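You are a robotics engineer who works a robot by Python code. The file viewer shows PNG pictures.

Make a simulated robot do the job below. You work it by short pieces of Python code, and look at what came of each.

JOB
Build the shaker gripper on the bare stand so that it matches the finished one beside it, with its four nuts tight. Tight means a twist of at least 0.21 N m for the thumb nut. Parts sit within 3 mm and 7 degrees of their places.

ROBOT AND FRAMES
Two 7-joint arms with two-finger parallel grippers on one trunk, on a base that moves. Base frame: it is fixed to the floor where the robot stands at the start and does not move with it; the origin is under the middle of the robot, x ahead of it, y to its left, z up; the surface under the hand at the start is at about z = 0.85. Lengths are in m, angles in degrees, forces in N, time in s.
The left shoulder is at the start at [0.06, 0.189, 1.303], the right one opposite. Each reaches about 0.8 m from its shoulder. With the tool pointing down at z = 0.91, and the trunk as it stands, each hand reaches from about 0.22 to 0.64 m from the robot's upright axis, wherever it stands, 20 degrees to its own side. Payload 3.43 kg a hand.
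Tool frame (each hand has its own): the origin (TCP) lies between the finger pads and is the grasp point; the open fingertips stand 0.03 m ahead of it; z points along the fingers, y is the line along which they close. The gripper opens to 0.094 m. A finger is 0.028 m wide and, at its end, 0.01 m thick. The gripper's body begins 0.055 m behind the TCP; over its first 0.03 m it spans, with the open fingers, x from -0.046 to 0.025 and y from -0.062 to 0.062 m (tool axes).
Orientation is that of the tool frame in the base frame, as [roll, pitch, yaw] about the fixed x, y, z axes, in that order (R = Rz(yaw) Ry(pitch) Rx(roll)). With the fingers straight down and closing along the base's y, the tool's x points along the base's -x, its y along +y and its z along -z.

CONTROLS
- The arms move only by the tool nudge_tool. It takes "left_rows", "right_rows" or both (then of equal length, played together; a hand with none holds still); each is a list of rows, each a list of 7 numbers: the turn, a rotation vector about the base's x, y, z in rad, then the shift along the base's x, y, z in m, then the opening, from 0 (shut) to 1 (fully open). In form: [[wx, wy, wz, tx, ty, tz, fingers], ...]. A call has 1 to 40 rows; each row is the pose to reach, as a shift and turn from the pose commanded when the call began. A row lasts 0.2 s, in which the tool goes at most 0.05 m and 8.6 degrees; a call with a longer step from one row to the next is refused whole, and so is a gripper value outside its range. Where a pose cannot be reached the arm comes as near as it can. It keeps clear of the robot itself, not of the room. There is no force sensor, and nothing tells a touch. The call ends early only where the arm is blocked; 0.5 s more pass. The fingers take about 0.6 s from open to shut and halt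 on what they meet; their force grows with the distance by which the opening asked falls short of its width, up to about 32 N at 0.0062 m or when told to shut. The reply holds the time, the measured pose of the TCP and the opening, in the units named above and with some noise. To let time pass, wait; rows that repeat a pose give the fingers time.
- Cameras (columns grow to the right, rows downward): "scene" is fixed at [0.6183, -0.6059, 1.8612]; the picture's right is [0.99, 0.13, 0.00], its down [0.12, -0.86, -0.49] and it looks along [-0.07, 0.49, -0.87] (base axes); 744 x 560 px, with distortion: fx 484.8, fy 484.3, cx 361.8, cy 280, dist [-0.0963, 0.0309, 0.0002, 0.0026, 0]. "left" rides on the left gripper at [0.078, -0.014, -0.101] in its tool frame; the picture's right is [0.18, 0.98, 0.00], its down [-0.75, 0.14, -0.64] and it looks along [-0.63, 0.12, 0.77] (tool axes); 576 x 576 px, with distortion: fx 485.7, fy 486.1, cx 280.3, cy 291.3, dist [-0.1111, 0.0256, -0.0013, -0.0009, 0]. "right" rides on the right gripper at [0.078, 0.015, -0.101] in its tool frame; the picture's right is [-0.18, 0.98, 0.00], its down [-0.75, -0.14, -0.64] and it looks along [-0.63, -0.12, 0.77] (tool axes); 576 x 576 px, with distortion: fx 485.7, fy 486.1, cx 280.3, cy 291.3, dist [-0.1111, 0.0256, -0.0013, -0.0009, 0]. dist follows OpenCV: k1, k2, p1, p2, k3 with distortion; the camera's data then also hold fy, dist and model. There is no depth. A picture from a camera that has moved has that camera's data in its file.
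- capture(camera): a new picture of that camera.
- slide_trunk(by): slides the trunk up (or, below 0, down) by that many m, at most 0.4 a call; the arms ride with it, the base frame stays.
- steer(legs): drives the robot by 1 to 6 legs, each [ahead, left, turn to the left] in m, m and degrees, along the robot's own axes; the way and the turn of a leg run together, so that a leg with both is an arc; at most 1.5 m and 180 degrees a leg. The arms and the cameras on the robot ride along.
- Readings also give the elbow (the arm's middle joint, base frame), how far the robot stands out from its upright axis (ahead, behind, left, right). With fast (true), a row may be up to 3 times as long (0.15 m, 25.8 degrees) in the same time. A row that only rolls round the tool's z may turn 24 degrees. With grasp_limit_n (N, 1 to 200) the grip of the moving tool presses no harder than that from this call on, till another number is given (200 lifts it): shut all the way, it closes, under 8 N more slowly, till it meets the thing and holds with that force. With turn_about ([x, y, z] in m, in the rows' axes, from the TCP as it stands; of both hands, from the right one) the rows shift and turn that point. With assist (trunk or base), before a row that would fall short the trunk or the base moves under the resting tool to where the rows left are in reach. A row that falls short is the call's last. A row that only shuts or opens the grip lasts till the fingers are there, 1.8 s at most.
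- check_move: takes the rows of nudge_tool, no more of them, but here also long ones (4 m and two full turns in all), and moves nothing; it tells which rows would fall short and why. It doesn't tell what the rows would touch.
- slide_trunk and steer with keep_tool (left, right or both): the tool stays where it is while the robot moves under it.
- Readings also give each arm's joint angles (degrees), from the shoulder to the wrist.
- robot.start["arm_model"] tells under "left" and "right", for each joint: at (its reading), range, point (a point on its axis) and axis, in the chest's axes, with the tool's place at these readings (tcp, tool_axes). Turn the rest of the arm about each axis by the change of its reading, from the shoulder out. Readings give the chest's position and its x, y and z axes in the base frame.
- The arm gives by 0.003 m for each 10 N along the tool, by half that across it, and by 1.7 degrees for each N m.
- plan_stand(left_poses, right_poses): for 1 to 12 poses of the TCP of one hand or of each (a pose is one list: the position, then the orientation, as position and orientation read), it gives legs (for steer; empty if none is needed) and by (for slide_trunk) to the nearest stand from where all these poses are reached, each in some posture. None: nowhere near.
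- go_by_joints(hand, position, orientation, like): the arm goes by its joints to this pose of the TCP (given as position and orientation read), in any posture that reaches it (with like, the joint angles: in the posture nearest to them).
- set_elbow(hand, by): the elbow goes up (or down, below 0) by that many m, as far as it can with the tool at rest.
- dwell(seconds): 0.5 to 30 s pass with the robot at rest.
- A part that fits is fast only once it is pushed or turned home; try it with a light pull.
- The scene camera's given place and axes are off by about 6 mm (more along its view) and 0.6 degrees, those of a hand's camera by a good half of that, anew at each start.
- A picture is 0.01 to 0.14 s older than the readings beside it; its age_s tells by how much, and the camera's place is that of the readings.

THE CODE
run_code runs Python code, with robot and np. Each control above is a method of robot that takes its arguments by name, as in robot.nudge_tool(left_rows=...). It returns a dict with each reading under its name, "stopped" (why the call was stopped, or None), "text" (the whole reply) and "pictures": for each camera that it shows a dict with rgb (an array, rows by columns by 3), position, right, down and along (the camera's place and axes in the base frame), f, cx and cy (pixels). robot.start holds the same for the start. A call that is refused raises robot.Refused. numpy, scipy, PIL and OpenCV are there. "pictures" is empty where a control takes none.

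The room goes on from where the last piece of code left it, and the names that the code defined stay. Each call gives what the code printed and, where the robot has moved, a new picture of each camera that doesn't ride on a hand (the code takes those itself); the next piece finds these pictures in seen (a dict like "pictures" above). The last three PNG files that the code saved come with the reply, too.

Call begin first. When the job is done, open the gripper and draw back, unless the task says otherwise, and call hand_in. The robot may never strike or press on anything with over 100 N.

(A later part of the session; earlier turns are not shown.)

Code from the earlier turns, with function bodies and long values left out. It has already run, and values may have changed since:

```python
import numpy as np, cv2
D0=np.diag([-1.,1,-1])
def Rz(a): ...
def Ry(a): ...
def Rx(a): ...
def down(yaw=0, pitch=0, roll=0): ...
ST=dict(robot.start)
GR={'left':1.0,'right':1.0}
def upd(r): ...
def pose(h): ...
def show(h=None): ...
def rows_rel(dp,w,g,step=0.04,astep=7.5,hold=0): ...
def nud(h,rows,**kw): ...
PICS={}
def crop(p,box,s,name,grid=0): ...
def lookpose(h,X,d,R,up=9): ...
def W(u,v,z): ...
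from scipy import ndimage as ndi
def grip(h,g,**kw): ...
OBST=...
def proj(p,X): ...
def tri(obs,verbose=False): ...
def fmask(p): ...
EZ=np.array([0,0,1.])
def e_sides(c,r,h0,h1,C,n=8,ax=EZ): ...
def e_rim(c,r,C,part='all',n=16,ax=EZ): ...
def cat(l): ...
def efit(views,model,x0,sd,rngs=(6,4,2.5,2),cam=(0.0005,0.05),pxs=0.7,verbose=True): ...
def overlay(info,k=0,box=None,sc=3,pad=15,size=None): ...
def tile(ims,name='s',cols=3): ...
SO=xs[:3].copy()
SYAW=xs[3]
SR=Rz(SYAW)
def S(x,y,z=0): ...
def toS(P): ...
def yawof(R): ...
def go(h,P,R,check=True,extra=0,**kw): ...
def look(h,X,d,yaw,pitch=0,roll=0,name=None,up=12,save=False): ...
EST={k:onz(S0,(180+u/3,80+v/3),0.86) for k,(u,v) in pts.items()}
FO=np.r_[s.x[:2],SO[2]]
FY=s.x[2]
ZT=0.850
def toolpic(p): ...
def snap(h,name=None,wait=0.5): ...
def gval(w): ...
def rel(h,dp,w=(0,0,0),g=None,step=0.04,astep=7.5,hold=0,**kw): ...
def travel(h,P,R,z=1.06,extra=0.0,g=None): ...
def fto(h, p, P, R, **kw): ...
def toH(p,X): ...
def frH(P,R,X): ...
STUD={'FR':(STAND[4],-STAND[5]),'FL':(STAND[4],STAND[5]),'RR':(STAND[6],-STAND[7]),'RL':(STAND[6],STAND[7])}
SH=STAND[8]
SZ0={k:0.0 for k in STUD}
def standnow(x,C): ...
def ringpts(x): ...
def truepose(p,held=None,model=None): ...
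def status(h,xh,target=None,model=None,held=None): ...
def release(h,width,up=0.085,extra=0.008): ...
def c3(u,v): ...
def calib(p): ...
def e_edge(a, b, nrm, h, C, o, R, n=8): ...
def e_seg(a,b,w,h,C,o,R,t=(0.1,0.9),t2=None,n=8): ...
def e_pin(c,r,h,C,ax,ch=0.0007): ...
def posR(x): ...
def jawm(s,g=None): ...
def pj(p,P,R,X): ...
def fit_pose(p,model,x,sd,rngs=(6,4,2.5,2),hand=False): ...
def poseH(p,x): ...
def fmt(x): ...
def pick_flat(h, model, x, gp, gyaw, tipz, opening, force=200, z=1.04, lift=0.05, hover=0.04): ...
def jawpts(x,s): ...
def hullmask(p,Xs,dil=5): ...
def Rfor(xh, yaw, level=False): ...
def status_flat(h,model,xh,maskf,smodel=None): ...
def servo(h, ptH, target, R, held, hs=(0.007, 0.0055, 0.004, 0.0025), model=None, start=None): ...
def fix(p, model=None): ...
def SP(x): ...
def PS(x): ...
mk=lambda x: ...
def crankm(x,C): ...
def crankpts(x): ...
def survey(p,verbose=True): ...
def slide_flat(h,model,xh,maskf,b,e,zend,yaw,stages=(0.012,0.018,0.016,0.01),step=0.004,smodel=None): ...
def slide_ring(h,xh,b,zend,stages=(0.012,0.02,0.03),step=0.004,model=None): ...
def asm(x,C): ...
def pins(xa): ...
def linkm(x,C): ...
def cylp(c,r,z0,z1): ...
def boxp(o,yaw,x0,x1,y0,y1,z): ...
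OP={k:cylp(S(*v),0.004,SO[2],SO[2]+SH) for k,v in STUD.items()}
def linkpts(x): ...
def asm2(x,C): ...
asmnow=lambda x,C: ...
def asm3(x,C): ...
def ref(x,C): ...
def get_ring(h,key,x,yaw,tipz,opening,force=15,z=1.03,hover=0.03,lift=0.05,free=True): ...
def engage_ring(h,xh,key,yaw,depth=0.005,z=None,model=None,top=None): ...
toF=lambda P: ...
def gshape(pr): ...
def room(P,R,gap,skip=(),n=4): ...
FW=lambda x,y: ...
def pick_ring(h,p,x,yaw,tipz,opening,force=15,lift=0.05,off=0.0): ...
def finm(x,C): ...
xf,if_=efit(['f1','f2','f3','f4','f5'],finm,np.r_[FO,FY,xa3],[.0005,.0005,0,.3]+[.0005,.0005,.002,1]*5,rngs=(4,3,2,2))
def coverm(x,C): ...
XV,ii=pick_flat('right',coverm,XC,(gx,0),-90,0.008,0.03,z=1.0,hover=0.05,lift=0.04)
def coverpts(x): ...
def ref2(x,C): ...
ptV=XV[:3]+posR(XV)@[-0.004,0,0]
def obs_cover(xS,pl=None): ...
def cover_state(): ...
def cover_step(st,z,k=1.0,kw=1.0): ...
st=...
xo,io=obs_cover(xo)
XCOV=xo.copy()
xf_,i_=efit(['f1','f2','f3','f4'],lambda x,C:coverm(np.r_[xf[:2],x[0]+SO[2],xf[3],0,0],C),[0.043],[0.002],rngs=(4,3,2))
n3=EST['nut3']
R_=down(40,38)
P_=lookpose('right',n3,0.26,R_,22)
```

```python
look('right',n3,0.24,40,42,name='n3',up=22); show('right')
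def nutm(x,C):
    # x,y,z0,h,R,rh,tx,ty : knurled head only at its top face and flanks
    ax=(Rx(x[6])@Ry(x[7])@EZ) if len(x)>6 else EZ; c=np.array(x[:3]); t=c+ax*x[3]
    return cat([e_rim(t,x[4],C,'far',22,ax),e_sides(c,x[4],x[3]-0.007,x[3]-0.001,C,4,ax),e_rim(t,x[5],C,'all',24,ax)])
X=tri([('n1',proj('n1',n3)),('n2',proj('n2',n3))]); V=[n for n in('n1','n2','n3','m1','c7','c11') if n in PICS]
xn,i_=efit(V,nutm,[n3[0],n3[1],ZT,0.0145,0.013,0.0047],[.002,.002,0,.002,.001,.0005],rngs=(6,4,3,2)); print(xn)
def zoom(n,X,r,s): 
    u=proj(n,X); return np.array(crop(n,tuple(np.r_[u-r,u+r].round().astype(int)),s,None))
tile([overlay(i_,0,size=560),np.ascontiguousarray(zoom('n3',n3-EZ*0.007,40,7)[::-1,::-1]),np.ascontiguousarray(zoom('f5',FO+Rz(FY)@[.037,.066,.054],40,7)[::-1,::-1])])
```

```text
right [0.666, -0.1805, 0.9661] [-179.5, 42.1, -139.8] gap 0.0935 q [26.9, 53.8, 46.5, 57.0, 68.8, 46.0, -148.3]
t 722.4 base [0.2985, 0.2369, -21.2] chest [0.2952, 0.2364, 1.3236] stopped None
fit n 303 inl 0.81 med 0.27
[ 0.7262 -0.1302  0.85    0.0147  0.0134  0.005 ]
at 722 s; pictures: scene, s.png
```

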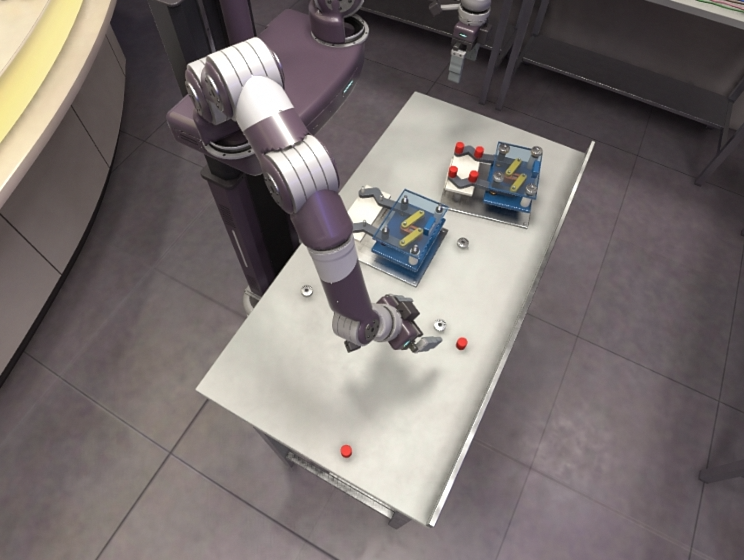

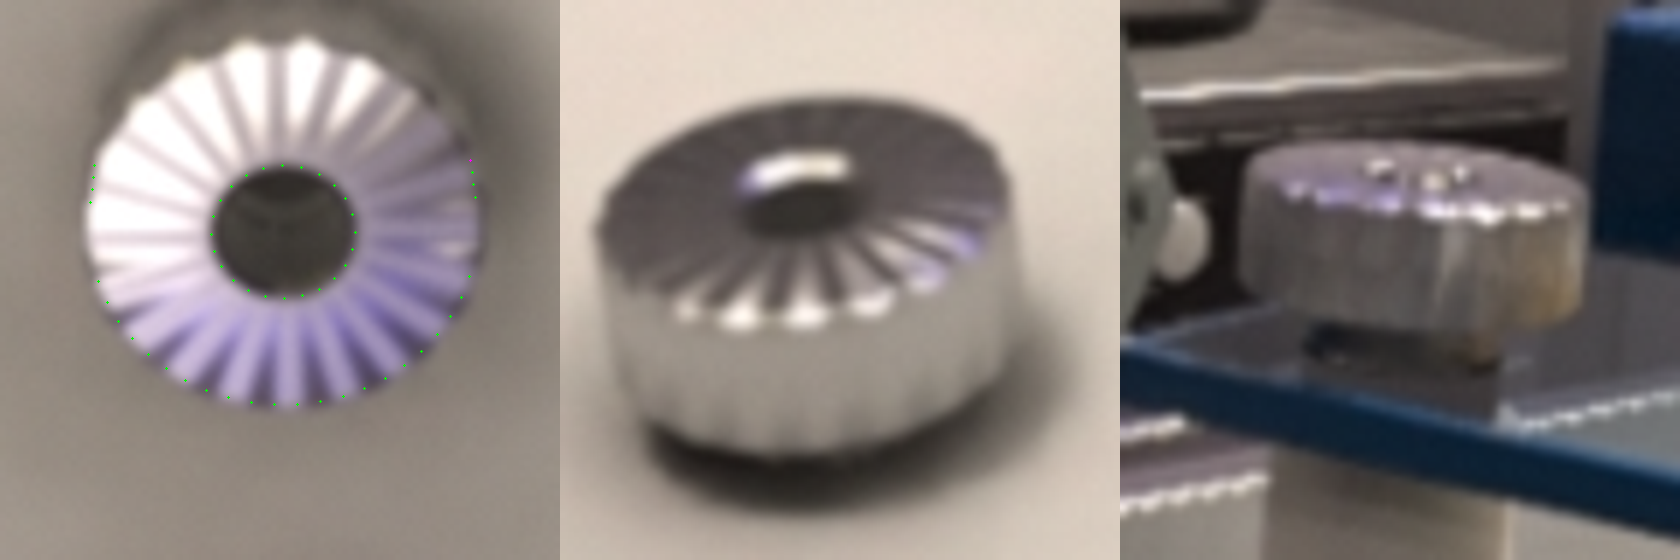

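```python
NG=np.array([0.0148,0.0134,0.005])
def nutt(x,C):
    ax=(Rx(x[6])@Ry(x[7])@EZ) if len(x)>6 else EZ; c=np.array(x[:3]); t=c+ax*x[3]
    return cat([e_rim(t,x[4],C,'far',22,ax),e_sides(c,x[4],x[3]-0.008,x[3]-0.001,C,4,ax),e_rim(t,x[5],C,'all',26,ax),e_rim(c+ax*0.0048,x[4]-0.0003,C,'near',10,ax)])
def inhand_nut(p,xh,sz=0.0004,sxy=0.002,tilt=0.5,rngs=(6,4,2.5,2)):
    return efit([toolpic(p)],nutt,xh,[sxy,sxy,sz,0,0,0,tilt,tilt],rngs=rngs,cam=None,verbose=False)
def get_nut(h,key,yaw,z=1.03):
    c=EST[key]; print('room',room([c[0],c[1],ZT+0.034],down(yaw),0.042,(key,)))
    if not travel(h,[c[0],c[1],ZT+0.075],down(yaw),z=z,g=gval(0.042)): return None,[]
    p=snap(h); x,i0=efit([p],nutt,np.r_[c[:2],ZT,NG],[.003,.003,.0002,0,0,0],rngs=(9,6,3,2),cam=None,verbose=False); print('seen',x[:3],'%d %.2f'%(i0['n'],i0['inl']))
    if i0['inl']<0.5: return None,[i0]
    fto(h,p,[x[0],x[1],ZT+0.036],down(yaw),step=0.008)
    for it in range(3):
        p=snap(h); xh,i1=inhand_nut(p,np.r_[toH(p,[x[0],x[1],ZT]),NG,0,0],tilt=0); print('at grasp',(xh[:3]*1000).round(2),'%.2f'%i1['inl'])
        e=xh[:3]-[0,0,-0.034]
        if np.linalg.norm(e[:2])>0.004: return None,[i0,i1]
        if it and np.linalg.norm(e[:2])<0.0006 or it==2: break
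        rel(h,Rz(yaw)@e*(1 if it==0 else 0.7))
    grip(h,0,grasp_limit_n=20); p=snap(h); xh,i2=inhand_nut(p,xh,sz=0.0003); print('shut',p['gap'],(xh[:3]*1000).round(2),xh[6:].round(1),'%.2f'%i2['inl'])
    rel(h,[0,0,0.05],step=0.012); p=snap(h); xh,i3=inhand_nut(p,xh,sz=0.0003); print('lifted',p['gap'],(xh[:3]*1000).round(2),xh[6:].round(1),'%.2f'%i3['inl'])
    OP.pop(key,None); return xh,[i0,i1,i2,i3]
def ref3(x,C): return cat([ref2(None,C),coverm(PS(XCOV),C)])
assert go('right',[0.69,-0.16,1.02],down(45))
XN,ii=get_nut('right','nut3',50,z=1.0); show('right')
key='RR'; tg=S(*STUD[key],SH); yw=145
assert travel('right',tg+EZ*0.007-Rz(yw)@XN[:3],down(yw),z=1.05); show('right')
p=snap('right'); x2,i2=inhand_nut(p,XN,sz=0.0002); print((x2[:3]*1000).round(2),x2[6:],i2['inl']); XN=(XN+x2)/2
inf=servo('right',XN[:3],tg,down(yw),[ringpts(XN)],model=ref3)
tile([overlay(ii[-1],size=630,pad=25),overlay(inf,box=(0,0,576,420),sc=1.5)])
```

```text
room [('red3', 13.8), ('cover', 70.0), ('sbase', 78.2), ('lip', 81.2)]
seen [ 0.7266 -0.1301  0.85  ] 49 0.88
at grasp [  0.97  -0.16 -37.05] 0.91
at grasp [  0.62  -0.06 -33.87] 0.89
at grasp [  0.6   -0.04 -33.87] 0.91
shut 0.0263 [  0.63  -0.56 -33.86] [0.1 0. ] 0.92
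lifted 0.0263 [  0.51  -0.33 -33.79] [ 0.1 -0.1] 0.92
right [0.7273, -0.129, 0.9339] [180.0, -0.1, -130.0] gap 0.0263 q [-0.4, 67.2, 21.9, 59.8, 0.0, 31.2, -70.9]
t 733.9 base [0.2985, 0.2369, -21.2] chest [0.2961, 0.2375, 1.3225] stopped None
right [0.6494, 0.0011, 1.0121] [-180.0, 0.1, -35.0] gap 0.0263 q [-15.0, 36.7, 35.6, 90.8, 0.5, 16.9, -151.8]
t 739.2 base [0.2986, 0.2369, -21.2] chest [0.2958, 0.2369, 1.3242] stopped None
[  0.6   -0.32 -33.77] [ 0.0597 -0.0808] 0.8518518518518519
 err [ 0.62 -0.53  0.73] rot [-0.09 -0.06  0.01] cam d [-0.7 -0.2  0.2] n 174 inl 0.72
 err [-1.08 -0.3  -0.02] rot [-0.07 -0.03  0.02] cam d [-1.1  0.2 -0.4] n 163 inl 0.69
 err [-0.02 -0.05  0.04] rot [-0.1  -0.07 -0.02] cam d [-0.4  0.7  0.3] n 165 inl 0.71
at 743 s; pictures: scene, s.png
```

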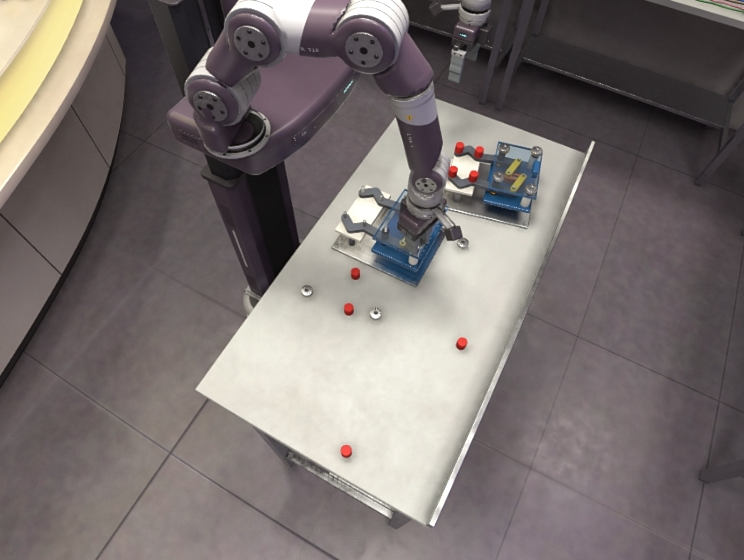

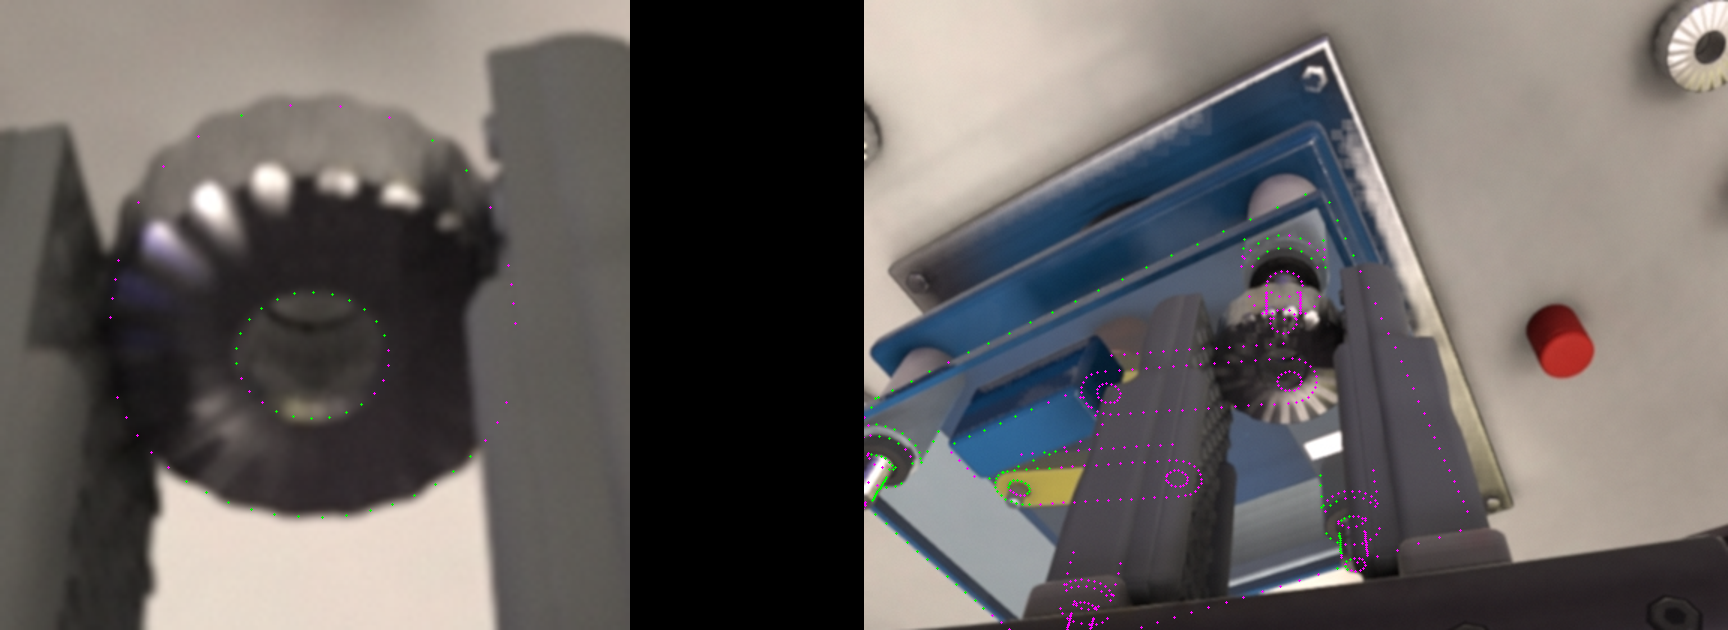

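```python
def nstat(h,xh,label=''):
    p=snap(h); x2,i2=inhand_nut(p,xh,sz=0.0003,sxy=0.0007); P,Rt,inf=truepose(p,[ringpts(x2)],ref3)
    b=toS(frH(P,Rt,x2[:3]))*1000; bf=toS(frH(p['fP'],p['fR'],xh[:3]))*1000
    print(label,'cmd z %.1f'%(ZC*1000),'| nut',b.round(1),'by readings',bf.round(1),'| in hand',(x2[:3]*1000).round(1),x2[6:].round(1),'%.2f'%i2['inl'],'yaw %.2f'%yawof(Rt),'q7',ST[h+'_joint angles'][6],'gap',p['gap'])
    return b,p,i2
ZC=SH+0.0025; print(np.array(STUD[key])*1000,SH)
for k in range(6):
    d=0.003 if k==0 else 0.0015
    rel('right',[0,0,-d],step=0.001); ZC-=d; b,p,i2=nstat('right',XN)
    if b[2]/1000-ZC>0.0016: break
tile([overlay(i2,size=630,pad=25)])
```

```text
[ 37.0186 -65.8807] 0.06271270211844891
 cmd z 62.2 | nut [ 37.8 -66.1  62.8] by readings [ 39.  -66.4  62.2] | in hand [  0.5  -0.2 -33.8] [ 0.  -0.1] 0.80 yaw 144.98 q7 -151.9 gap 0.0263
 cmd z 60.7 | nut [ 37.5 -66.   62.1] by readings [ 37.6 -66.4  61.8] | in hand [  0.6  -0.2 -33.8] [ 0.  -0.1] 0.81 yaw 145.08 q7 -151.7 gap 0.0263
 cmd z 59.2 | nut [ 37.4 -66.   61.9] by readings [ 37.5 -66.4  61.7] | in hand [  0.5  -0.2 -33.7] [ 0.  -0.1] 0.75 yaw 145.08 q7 -151.7 gap 0.0263
at 747 s; pictures: scene, s.png
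```

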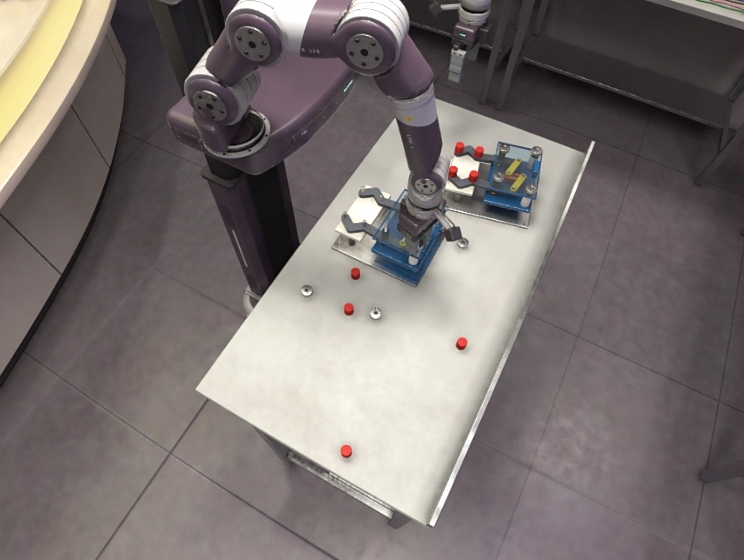

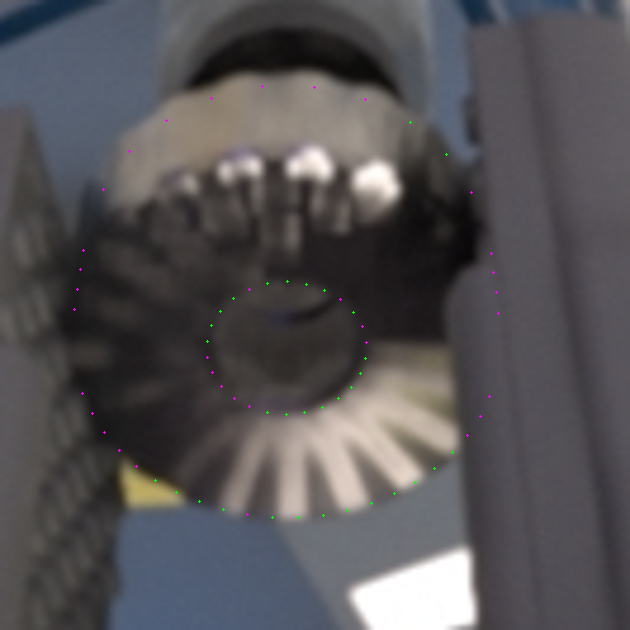

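```python
def turn(h,ang,dz=0.0,about=None,astep=8.0,g=None,**kw):
    # ang in degrees about the vertical (negative = clockwise from above)
    while abs(ang)>1e-6:
        a=np.clip(ang,-160,160); d=dz*a/ang; dz-=d; ang-=a; k=dict(kw)
        if about is not None: k['turn_about']=[float(v) for v in pose(h)[1]@D0@(np.array(about)*[1,1,0])]
        r=nud(h,rows_rel([0,0,d],[0,0,np.radians(a)],GR[h] if g is None else g,astep=astep),**k)
        if r['stopped']: return False
    return True
rel('right',[0,0,0.0007]); ZC+=0.0007
ims=[]
for k in range(4):
    turn('right',-78,-0.0003,about=XN[:3]); ZC-=0.0003; b,p,i2=nstat('right',XN); ims.append(overlay(i2,size=420,pad=25))
tile(ims,cols=4)
```

```text
cmd z 59.6 | nut [ 37.6 -65.4  60.1] by readings [ 38.1 -66.3  60. ] | in hand [  0.6  -0.3 -33.8] [0.1 0.1] 0.86 yaw 67.05 q7 -72.6 gap 0.0263
 cmd z 59.3 | nut [ 37.2 -66.5  60.5] by readings [ 37.1 -66.7  60.6] | in hand [  0.6  -0.2 -33.7] [ 0.1 -0. ] 0.97 yaw -10.64 q7 4.7 gap 0.0263
 cmd z 59.0 | nut [ 37.6 -66.1  58.8] by readings [ 38.5 -66.6  59. ] | in hand [  0.5  -0.3 -33.7] [ 0.  -0.3] 0.88 yaw -88.91 q7 81.8 gap 0.0263
 cmd z 58.7 | nut [ 37.  -66.6  58.8] by readings [ 38.1 -66.3  59.3] | in hand [  0.6  -0.4 -33.7] [ 0.1 -0.3] 0.88 yaw -167.15 q7 159.2 gap 0.0263
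at 759 s; pictures: scene, s.png
```

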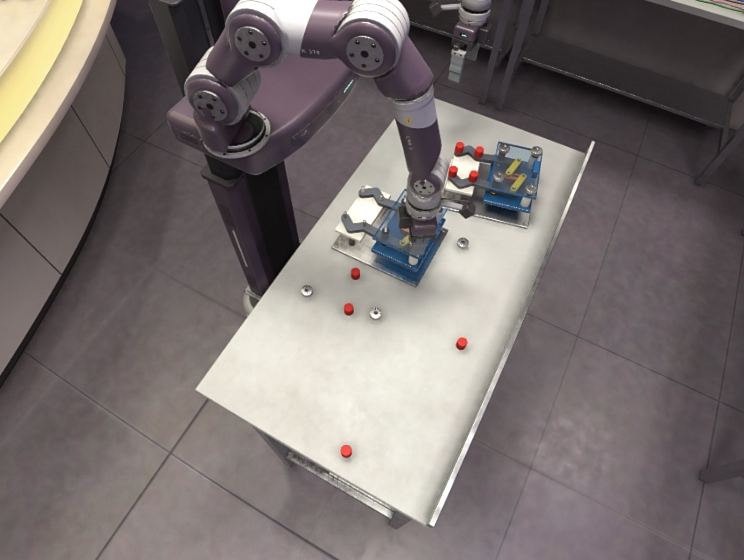

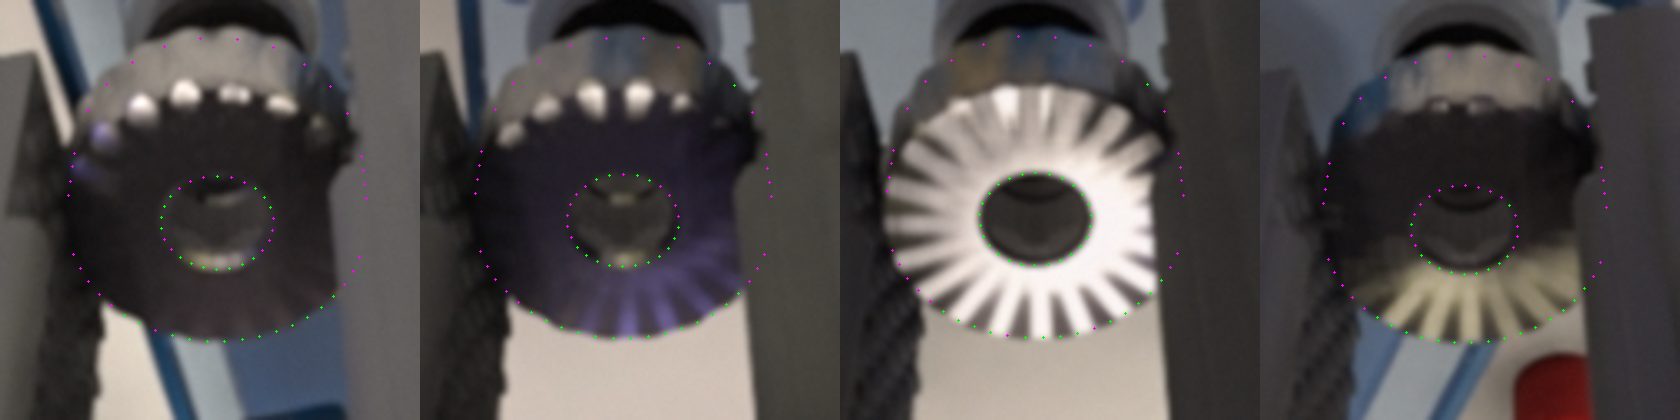

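```python
for d in(-0.0015,-0.0015,0.003,0.002,-0.002):
    rel('right',[0,0,d],step=0.001); ZC+=d; b,p,i2=nstat('right',XN)
```

```text
cmd z 57.2 | nut [ 36.9 -66.6  58.3] by readings [ 38.1 -66.4  58.9] | in hand [  0.6  -0.4 -33.7] [ 0.1 -0.2] 0.79 yaw -167.15 q7 159.2 gap 0.0263
 cmd z 55.7 | nut [ 36.9 -66.6  56.8] by readings [ 37.5 -66.1  57. ] | in hand [  0.6  -0.4 -33.7] [ 0.1 -0.3] 0.91 yaw -167.11 q7 159.2 gap 0.0263
 cmd z 58.7 | nut [ 36.9 -66.7  57.9] by readings [ 37.6 -66.6  58.5] | in hand [  0.6  -0.4 -33.7] [ 0.1 -0.2] 0.84 yaw -167.16 q7 159.3 gap 0.0263
 cmd z 60.7 | nut [ 36.9 -66.6  60.2] by readings [ 37.4 -66.1  61.4] | in hand [  0.6  -0.4 -33.7] [ 0.1 -0.3] 0.87 yaw -167.15 q7 159.2 gap 0.0263
 cmd z 58.7 | nut [ 36.8 -66.7  59. ] by readings [ 36.9 -66.9  59.5] | in hand [  0.6  -0.4 -33.7] [ 0.1 -0.3] 0.77 yaw -167.19 q7 159.1 gap 0.0263
at 764 s; pictures: scene
```

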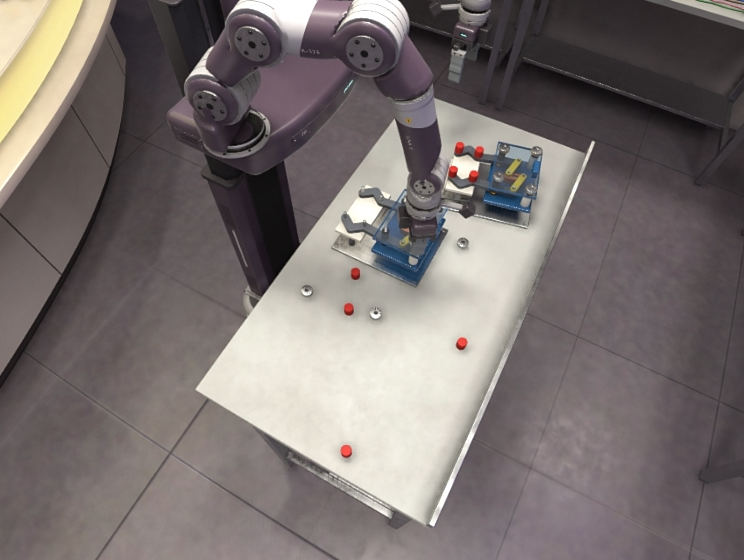

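```python
turn('right',322,about=XN[:3]); b,p,i2=nstat('right',XN)
for k in range(8):
    d=0.002 if k==0 else 0.0015
    rel('right',[0,0,-d],step=0.001); ZC-=d; b,p,i2=nstat('right',XN)
    if b[2]/1000-ZC>0.0022: break
tile([overlay(i2,size=500,pad=25)])
```

```text
cmd z 58.7 | nut [ 37.3 -66.4  59.1] by readings [ 37.3 -66.4  59.1] | in hand [  0.5  -0.3 -33.7] [ 0.1 -0.1] 0.74 yaw 155.02 q7 -161.2 gap 0.0263
 cmd z 56.7 | nut [ 37.  -66.2  58.8] by readings [ 36.5 -65.7  58.6] | in hand [  0.5  -0.3 -33.8] [ 0.1 -0. ] 0.77 yaw 155.05 q7 -161.3 gap 0.0263
 cmd z 55.2 | nut [ 37.7 -66.6  57.3] by readings [ 37.9 -66.6  57. ] | in hand [  0.5  -0.3 -33.7] [ 0.1 -0.1] 0.70 yaw 154.97 q7 -161.8 gap 0.0263
 cmd z 53.7 | nut [ 38.  -66.5  54.5] by readings [ 37.3 -65.8  54.1] | in hand [  0.5  -0.3 -33.7] [ 0.1 -0. ] 0.77 yaw 155.04 q7 -161.6 gap 0.0263
 cmd z 52.2 | nut [ 36.7 -66.6  54.1] by readings [ 36.9 -66.5  54.6] | in hand [  0.6  -0.3 -33.8] [ 0.1 -0. ] 0.79 yaw 154.99 q7 -161.7 gap 0.0263
 cmd z 50.7 | nut [ 36.6 -65.9  50.9] by readings [ 36.6 -66.2  50.5] | in hand [  0.5  -0.3 -33.7] [ 0.1 -0.1] 0.68 yaw 155.02 q7 -161.7 gap 0.0263
 cmd z 49.2 | nut [ 36.6 -65.9  50.9] by readings [ 36.6 -66.2  50.5] | in hand [  0.5  -0.3 -33.7] [ 0.1 -0.1] 0.69 yaw 155.03 q7 -161.6 gap 0.0263
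 cmd z 47.7 | nut [ 36.6 -66.   50.9] by readings [ 36.6 -66.2  50.6] | in hand [  0.5  -0.3 -33.7] [ 0.1 -0.1] 0.67 yaw 155.04 q7 -161.6 gap 0.0263
at 782 s; pictures: scene, s.png
```

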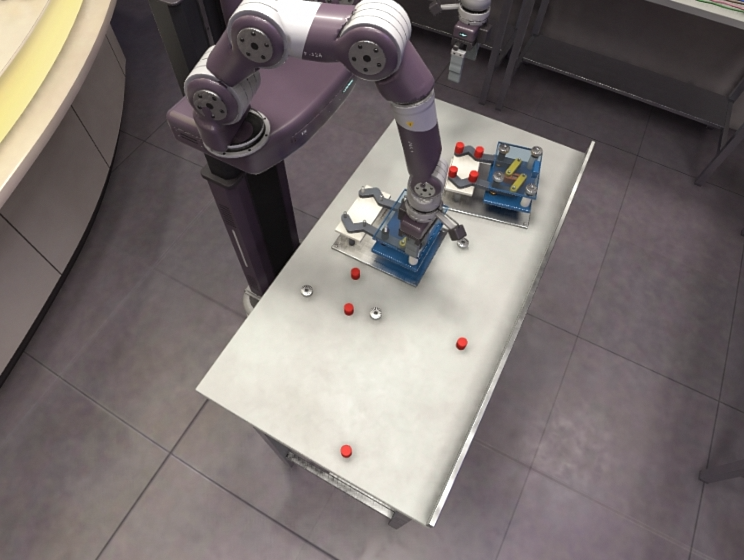

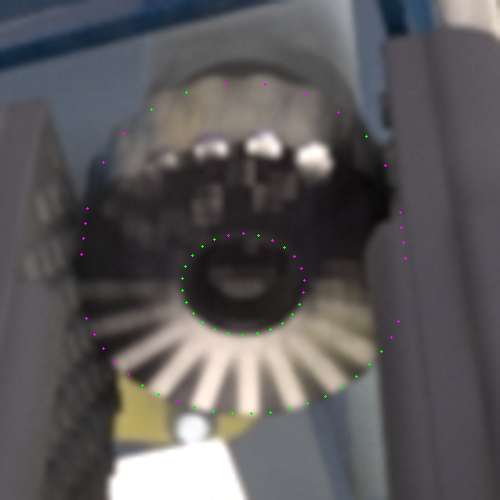

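```python
rel('right',[0,0,0.0015]); ZC+=0.0015
ims=[]
for k in range(4):
    turn('right',-81,-0.00028,about=XN[:3]); ZC-=0.00028; b,p,i2=nstat('right',XN); ims.append(overlay(i2,size=420,pad=25))
for d in(0.002,0.002,-0.0025):
    rel('right',[0,0,d],step=0.001); ZC+=d; b,p,i2=nstat('right',XN)
tile(ims,cols=4)
```

```text
cmd z 48.9 | nut [ 37.1 -65.5  50.4] by readings [ 37.2 -66.1  51.1] | in hand [  0.8  -0.5 -33.8] [0.2 0.1] 0.77 yaw 74.08 q7 -80.4 gap 0.0263
 cmd z 48.7 | nut [ 36.9 -66.2  50.9] by readings [ 36.8 -66.5  50.7] | in hand [  0.8  -0.3 -33.8] [0.2 0.2] 0.85 yaw -6.67 q7 -0.3 gap 0.0263
 cmd z 48.4 | nut [ 36.9 -65.9  49.9] by readings [ 36.6 -66.3  50.5] | in hand [  0.7  -0.3 -33.6] [ 0.  -0.5] 0.86 yaw -87.46 q7 78.9 gap 0.0263
 cmd z 48.1 | nut [ 36.3 -66.3  49.2] by readings [ 36.7 -65.7  49.7] | in hand [  0.8  -0.3 -33.7] [ 0.  -0.2] 0.80 yaw -168.86 q7 161.0 gap 0.0263
 cmd z 50.1 | nut [ 36.3 -66.2  49.2] by readings [ 36.7 -65.8  49.7] | in hand [  0.8  -0.3 -33.7] [-0.  -0.2] 0.87 yaw -168.86 q7 160.9 gap 0.0263
 cmd z 52.1 | nut [ 36.3 -66.2  49.3] by readings [ 36.8 -65.8  49.7] | in hand [  0.8  -0.3 -33.7] [-0.  -0.2] 0.81 yaw -168.86 q7 161.0 gap 0.0263
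 cmd z 49.6 | nut [ 36.3 -66.2  49.2] by readings [ 36.8 -65.8  49.7] | in hand [  0.8  -0.3 -33.7] [-0.  -0.3] 0.82 yaw -168.86 q7 160.9 gap 0.0263
at 797 s; pictures: scene, s.png
```

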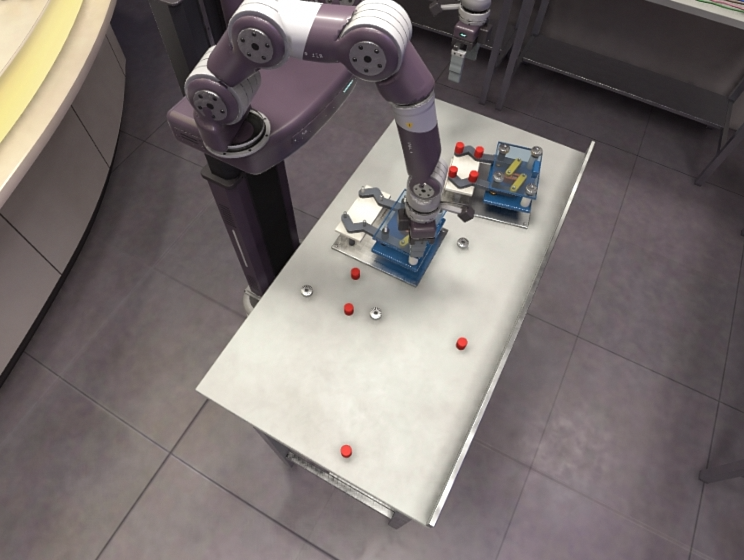

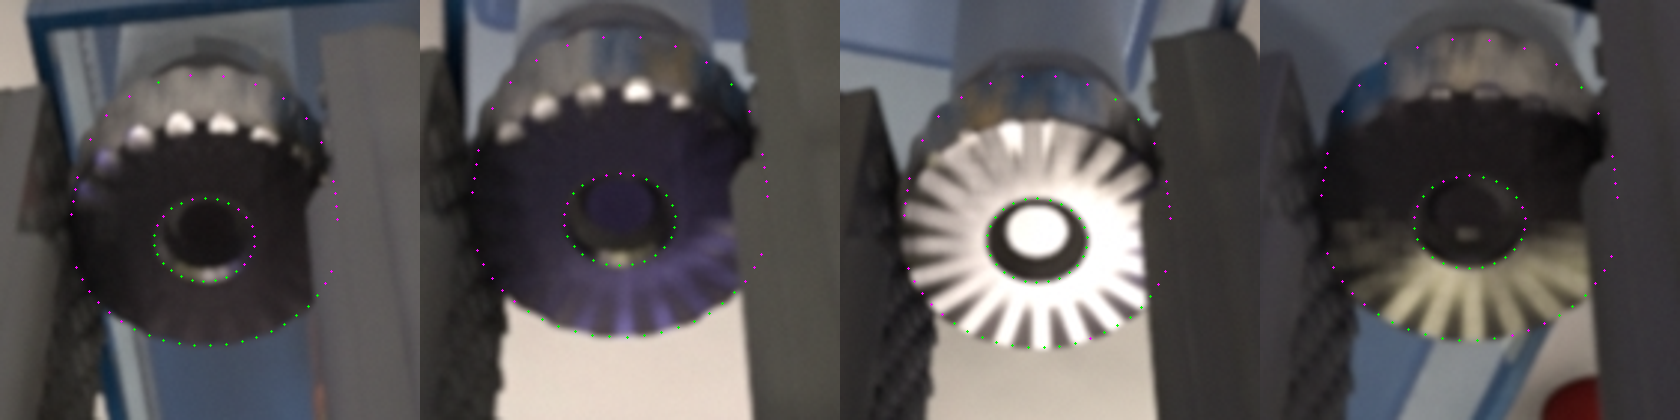

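```python
def phase(p,xh,hand=True):
    q=toolpic(p) if hand else p; a=np.radians(np.arange(0,360,1.0)); rr=np.linspace(0.0085,0.012,8)
    X=np.array(xh[:3])+EZ*xh[3]+np.stack([np.outer(rr,np.cos(a)),np.outer(rr,np.sin(a)),np.zeros((8,360))],-1).reshape(-1,3)
    uv=proj(q,X); g=np.log(p['rgb'].astype(float).mean(2)+8); v=ndi.map_coordinates(g,[uv[:,1],uv[:,0]],order=1).reshape(8,360).mean(0)
    ui=uv.round().astype(int); ok=~fmask(p)[ui[:,1],ui[:,0]].reshape(8,360).any(0); ok=ndi.minimum_filter1d(ok.astype(float),9,mode='wrap')
    z=(v-ndi.gaussian_filter1d(v,9,mode='wrap'))*np.exp(-20j*a)*ok; z=ndi.gaussian_filter1d(z.real,10,mode='wrap')+1j*ndi.gaussian_filter1d(z.imag,10,mode='wrap')
    s2=(z*z/(abs(z)+1e-9)).sum(); return (-np.degrees(np.angle(s2))/40)%9, abs(s2)/(abs(z).sum()+1e-9)
def nstat(h,xh,label=''):
    p=snap(h); x2,i2=inhand_nut(p,xh,sz=0.0004,sxy=0.0007); P,Rt,inf=truepose(p,[ringpts(x2)],ref3)
    b=toS(frH(P,Rt,x2[:3]))*1000; p['x2']=x2; p['yaw']=yawof(Rt); p['ph']=phase(p,x2); p['Pt'],p['Rt']=P,Rt
    print(label,'cmd z %.1f'%(ZC*1000),'| nut',b.round(1),'| hand',(x2[:3]*1000).round(1),'%.2f'%i2['inl'],'| yaw %.2f cmd %.2f'%(p['yaw'],(YC+180)%360-180),'| phase %.1f q %.2f'%p['ph'],'q7',ST[h+'_joint angles'][6],'gap',p['gap'])
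    return b,p,i2
def regrip(h,key,xh,zn,ang,force=20):
    # open, wind back by ang, centre on the stud with the fingertips 4 mm above the nut's foot, shut
    global ZC,YC
    grip(h,gval(0.036)); turn(h,ang); YC+=ang
    tg=S(*STUD[key],zn); x0=np.r_[0,0,-0.0338,NG,0,0]
    for it in range(2):
        p=snap(h); P,Rt,inf=truepose(p,None,ref3); x0[:3]=(tg-P)@(Rt@D0); x2,i2=inhand_nut(p,x0,sz=0.0004,sxy=0.0005,tilt=0)
        e=x2[:3]-[0,0,-0.0338]; print('  open: nut in hand',(x2[:3]*1000).round(2),'by stand',(x0[:3]*1000).round(2),'%.2f'%i2['inl'],'phase %.1f q %.2f'%phase(p,x2))
        if np.linalg.norm(e)<0.0007 or it==1: break
        rel(h,Rt@D0@e)
    ZC=zn; grip(h,0,grasp_limit_n=force); return x2
YC=145-312+322-324
b,p,i2=nstat('right',XN)
XN=regrip('right',key,XN,0.0497,324)
b,p,i2=nstat('right',XN,'gripped'); ims=[]
for k in range(4):
    turn('right',-76.5,-0.00027,about=XN[:3]); ZC-=0.00027; YC-=76.5; b,p,i2=nstat('right',XN); ims.append(overlay(i2,size=420,pad=25))
tile(ims,cols=4)
```

```text
cmd z 49.6 | nut [ 36.3 -66.3  49.3] | hand [  0.7  -0.3 -33.6] 0.76 | yaw -168.86 cmd -169.00 | phase 0.3 q 0.72 q7 160.9 gap 0.0263
  open: nut in hand [  1.55  -1.2  -33.97] by stand [  1.05  -0.77 -34.23] 0.75 phase 0.9 q 0.88
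  open: nut in hand [  0.61  -0.43 -33.75] by stand [ -0.13  -0.84 -34.14] 0.68 phase 1.3 q 0.78
gripped cmd z 49.7 | nut [ 36.3 -65.1  49.7] | hand [  0.5  -0.3 -33.7] 0.73 | yaw 155.02 cmd 155.00 | phase 0.4 q 0.80 q7 -161.9 gap 0.0269
 cmd z 49.4 | nut [ 36.9 -65.4  49.3] | hand [  0.5  -0.5 -33.7] 0.90 | yaw 78.20 cmd 78.50 | phase 0.1 q 0.70 q7 -83.2 gap 0.0269
 cmd z 49.2 | nut [ 37.  -66.   49.4] | hand [  0.7  -0.3 -33.8] 0.88 | yaw 1.81 cmd 2.00 | phase 0.4 q 0.82 q7 -6.8 gap 0.0269
 cmd z 48.9 | nut [ 36.8 -65.9  48.9] | hand [  0.7  -0.3 -33.6] 0.90 | yaw -74.84 cmd -74.50 | phase 8.5 q 0.96 q7 67.5 gap 0.0267
 cmd z 48.6 | nut [ 36.9 -65.9  48.8] | hand [  0.8  -0.3 -33.6] 0.65 | yaw -150.91 cmd -151.00 | phase 8.0 q 0.83 q7 144.1 gap 0.0267
at 822 s; pictures: scene, s.png
```

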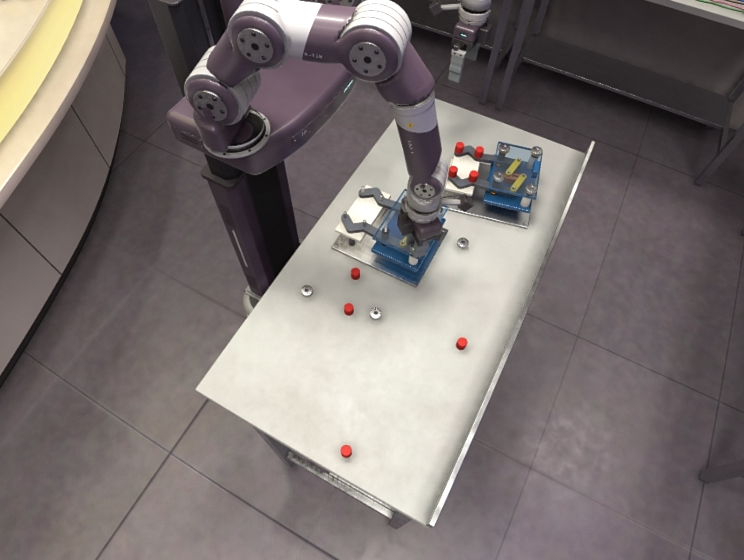

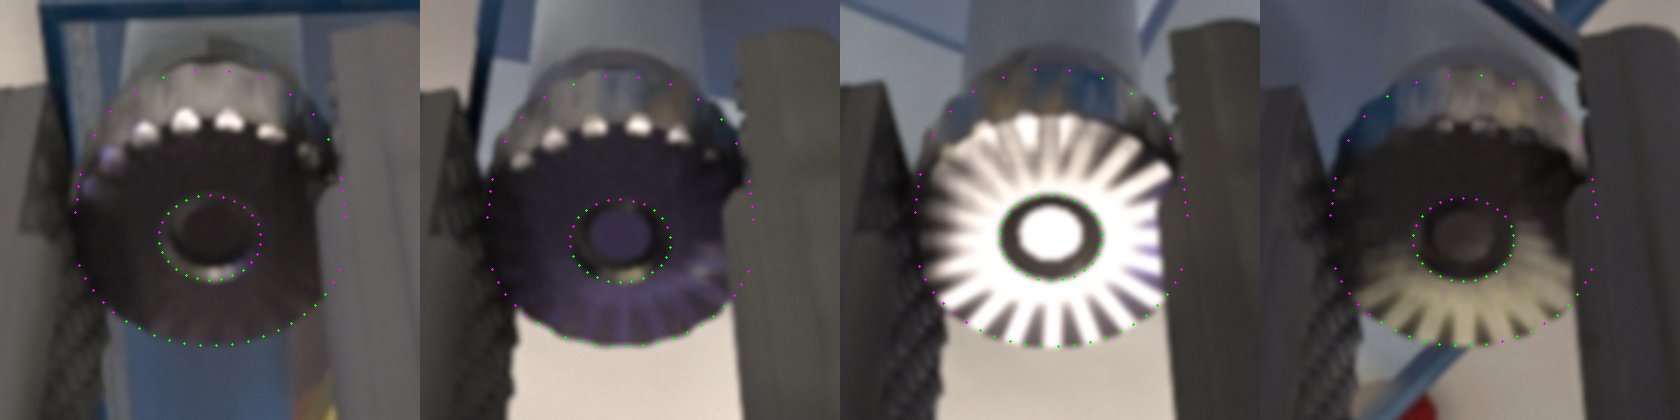

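```python
XN=regrip('right',key,XN,0.0487,306)
b,p,i2=nstat('right',XN,'gripped'); ims=[]
for k in range(8):
    turn('right',-40.5,-0.00012,about=XN[:3]); ZC-=0.00012; YC-=40.5; b,p,i2=nstat('right',XN); ims.append(overlay(i2,size=330,pad=20))
tile(ims,cols=4)
```

```text
open: nut in hand [  0.56   0.81 -33.27] by stand [  0.47   0.69 -33.5 ] 0.66 phase 8.0 q 0.83
  open: nut in hand [ -0.18  -0.5  -33.6 ] by stand [ -0.12  -0.06 -33.75] 0.70 phase 8.2 q 0.85
gripped cmd z 48.7 | nut [ 37.1 -66.   49.2] | hand [  0.1  -0.2 -33.5] 0.76 | yaw 155.18 cmd 155.00 | phase 8.0 q 0.74 q7 -160.7 gap 0.0264
 cmd z 48.6 | nut [ 36.9 -66.1  48.9] | hand [  0.1  -0.2 -33.5] 0.86 | yaw 114.45 cmd 114.50 | phase 8.6 q 0.53 q7 -119.6 gap 0.0264
 cmd z 48.5 | nut [ 36.8 -65.7  48.7] | hand [  0.3  -0.3 -33.6] 0.80 | yaw 74.13 cmd 74.00 | phase 7.6 q 0.65 q7 -78.5 gap 0.0264
 cmd z 48.3 | nut [ 36.8 -66.1  48.6] | hand [  0.1  -0.3 -33.5] 0.92 | yaw 33.53 cmd 33.50 | phase 8.0 q 0.78 q7 -37.6 gap 0.0264
 cmd z 48.2 | nut [ 36.6 -65.8  48.7] | hand [  0.1  -0.2 -33.5] 0.88 | yaw -6.88 cmd -7.00 | phase 8.5 q 0.85 q7 1.7 gap 0.0264
 cmd z 48.1 | nut [ 36.5 -65.5  49.2] | hand [  0.1  -0.2 -33.5] 0.83 | yaw -47.46 cmd -47.50 | phase 8.0 q 0.90 q7 41.0 gap 0.0264
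 cmd z 48.0 | nut [ 36.7 -65.5  48.3] | hand [  0.1  -0.2 -33.5] 0.88 | yaw -88.06 cmd -88.00 | phase 7.9 q 0.96 q7 80.7 gap 0.0264
 cmd z 47.9 | nut [ 37.  -65.5  48.3] | hand [ -0.1  -0.2 -33.3] 0.85 | yaw -128.70 cmd -128.50 | phase 8.2 q 0.95 q7 120.7 gap 0.0264
 cmd z 47.7 | nut [ 36.8 -65.9  47.6] | hand [  0.1  -0.3 -33.5] 0.82 | yaw -168.86 cmd -169.00 | phase 8.5 q 0.91 q7 161.5 gap 0.0264
at 851 s; pictures: scene, s.png
```

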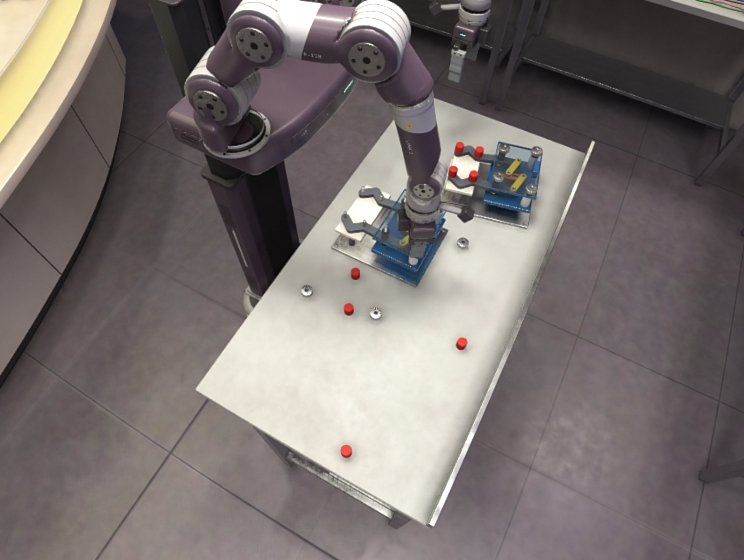

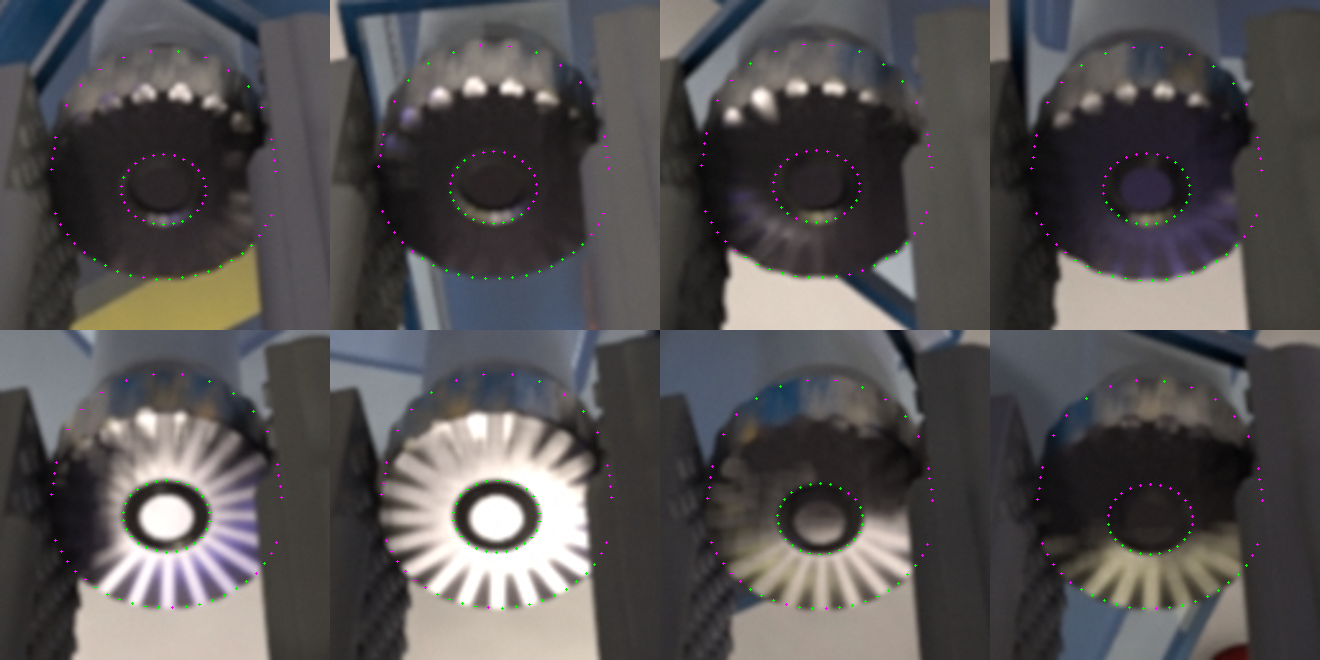

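```python
def dph(a,b): return (a-b+4.5)%9-4.5
def stroke(h,xh,n=8,ang=40.5,zmin=0.0468):
    global ZC,YC
    b,p,i2=nstat(h,xh,'gripped'); ph=p['ph'][0]; g0=p['gap']; slips=0
    for k in range(n):
        dz=-0.00012*ang/40.5 if ZC>zmin else 0
        ok=turn(h,-ang,dz,about=xh[:3]); ZC+=dz; YC-=ang; b,p,i2=nstat(h,xh)
        lag=(p['yaw']-YC+180)%360-180
        if not ok or abs(dph(p['ph'][0],ph))>2.0 or lag>0.55: print('SLIP or lag',dph(p['ph'][0],ph),lag); return True,b,p,i2
        ph=p['ph'][0]
    return False,b,p,i2
XN=regrip('right',key,XN,0.0478,324)
slip,b,p,i2=stroke('right',XN)
tile([overlay(i2,size=500,pad=25)])
```

```text
open: nut in hand [  0.71  -0.83 -34.15] by stand [  0.89  -1.06 -34.23] 0.69 phase 8.2 q 0.72
  open: nut in hand [ -0.75   0.74 -33.18] by stand [ -0.51   0.64 -33.32] 0.67 phase 7.9 q 0.77
gripped cmd z 47.8 | nut [ 36.8 -65.8  47.9] | hand [ -1.7  -0.2 -33.3] 0.74 | yaw 154.87 cmd 155.00 | phase 6.2 q 0.75 q7 -161.2 gap 0.0264
 cmd z 47.7 | nut [ 36.9 -66.   47.8] | hand [ -1.6  -0.2 -33.3] 0.96 | yaw 114.68 cmd 114.50 | phase 6.2 q 0.32 q7 -120.3 gap 0.0265
 cmd z 47.6 | nut [ 36.9 -65.8  47.7] | hand [ -1.6  -0.2 -33.2] 0.91 | yaw 74.49 cmd 74.00 | phase 5.3 q 0.62 q7 -80.4 gap 0.0265
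 cmd z 47.4 | nut [ 36.6 -65.9  47.5] | hand [ -1.6  -0.  -33.2] 0.96 | yaw 33.61 cmd 33.50 | phase 6.1 q 0.72 q7 -39.2 gap 0.0265
 cmd z 47.3 | nut [ 36.5 -65.8  47.8] | hand [ -1.6  -0.1 -33.2] 0.88 | yaw -7.00 cmd -7.00 | phase 6.2 q 0.84 q7 0.6 gap 0.0265
 cmd z 47.2 | nut [ 36.5 -65.8  47.5] | hand [ -1.3  -0.2 -33.1] 0.88 | yaw -47.62 cmd -47.50 | phase 4.0 q 0.95 q7 39.8 gap 0.0269
SLIP or lag -2.214080920832397 -0.11865456333151769
at 874 s; pictures: scene, s.png
```

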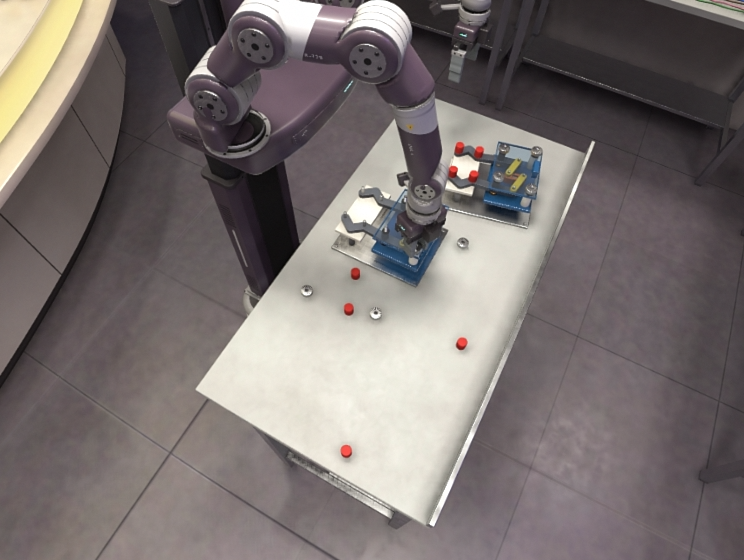

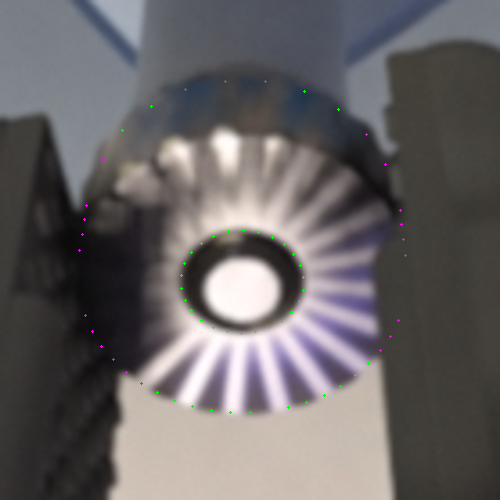

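```python
XN=p['x2'].copy()
for k in range(6):
    turn('right',-3,about=XN[:3]); YC-=3; b,p,i2=nstat('right',XN)
```

```text
cmd z 47.2 | nut [ 36.6 -65.8  47.4] | hand [ -1.5  -0.1 -33.1] 0.86 | yaw -50.22 cmd -50.50 | phase 6.5 q 0.92 q7 42.1 gap 0.0266
 cmd z 47.2 | nut [ 36.6 -65.9  47.2] | hand [ -1.1  -0.1 -33.1] 0.93 | yaw -53.53 cmd -53.50 | phase 0.7 q 0.95 q7 47.1 gap 0.0266
 cmd z 47.2 | nut [ 36.7 -65.7  47.4] | hand [ -0.8  -0.1 -33. ] 0.93 | yaw -56.22 cmd -56.50 | phase 3.6 q 0.92 q7 49.7 gap 0.0267
 cmd z 47.2 | nut [ 36.4 -65.7  47.5] | hand [ -0.5  -0.1 -32.9] 0.92 | yaw -59.07 cmd -59.50 | phase 5.9 q 0.92 q7 52.2 gap 0.0265
 cmd z 47.2 | nut [ 36.3 -65.8  47.5] | hand [ -0.4  -0.1 -32.9] 0.91 | yaw -62.19 cmd -62.50 | phase 7.9 q 0.96 q7 54.7 gap 0.0265
 cmd z 47.2 | nut [ 36.3 -65.7  47.5] | hand [ -0.4  -0.1 -32.9] 0.90 | yaw -64.93 cmd -65.50 | phase 8.4 q 0.97 q7 57.1 gap 0.0265
at 880 s; pictures: scene
```

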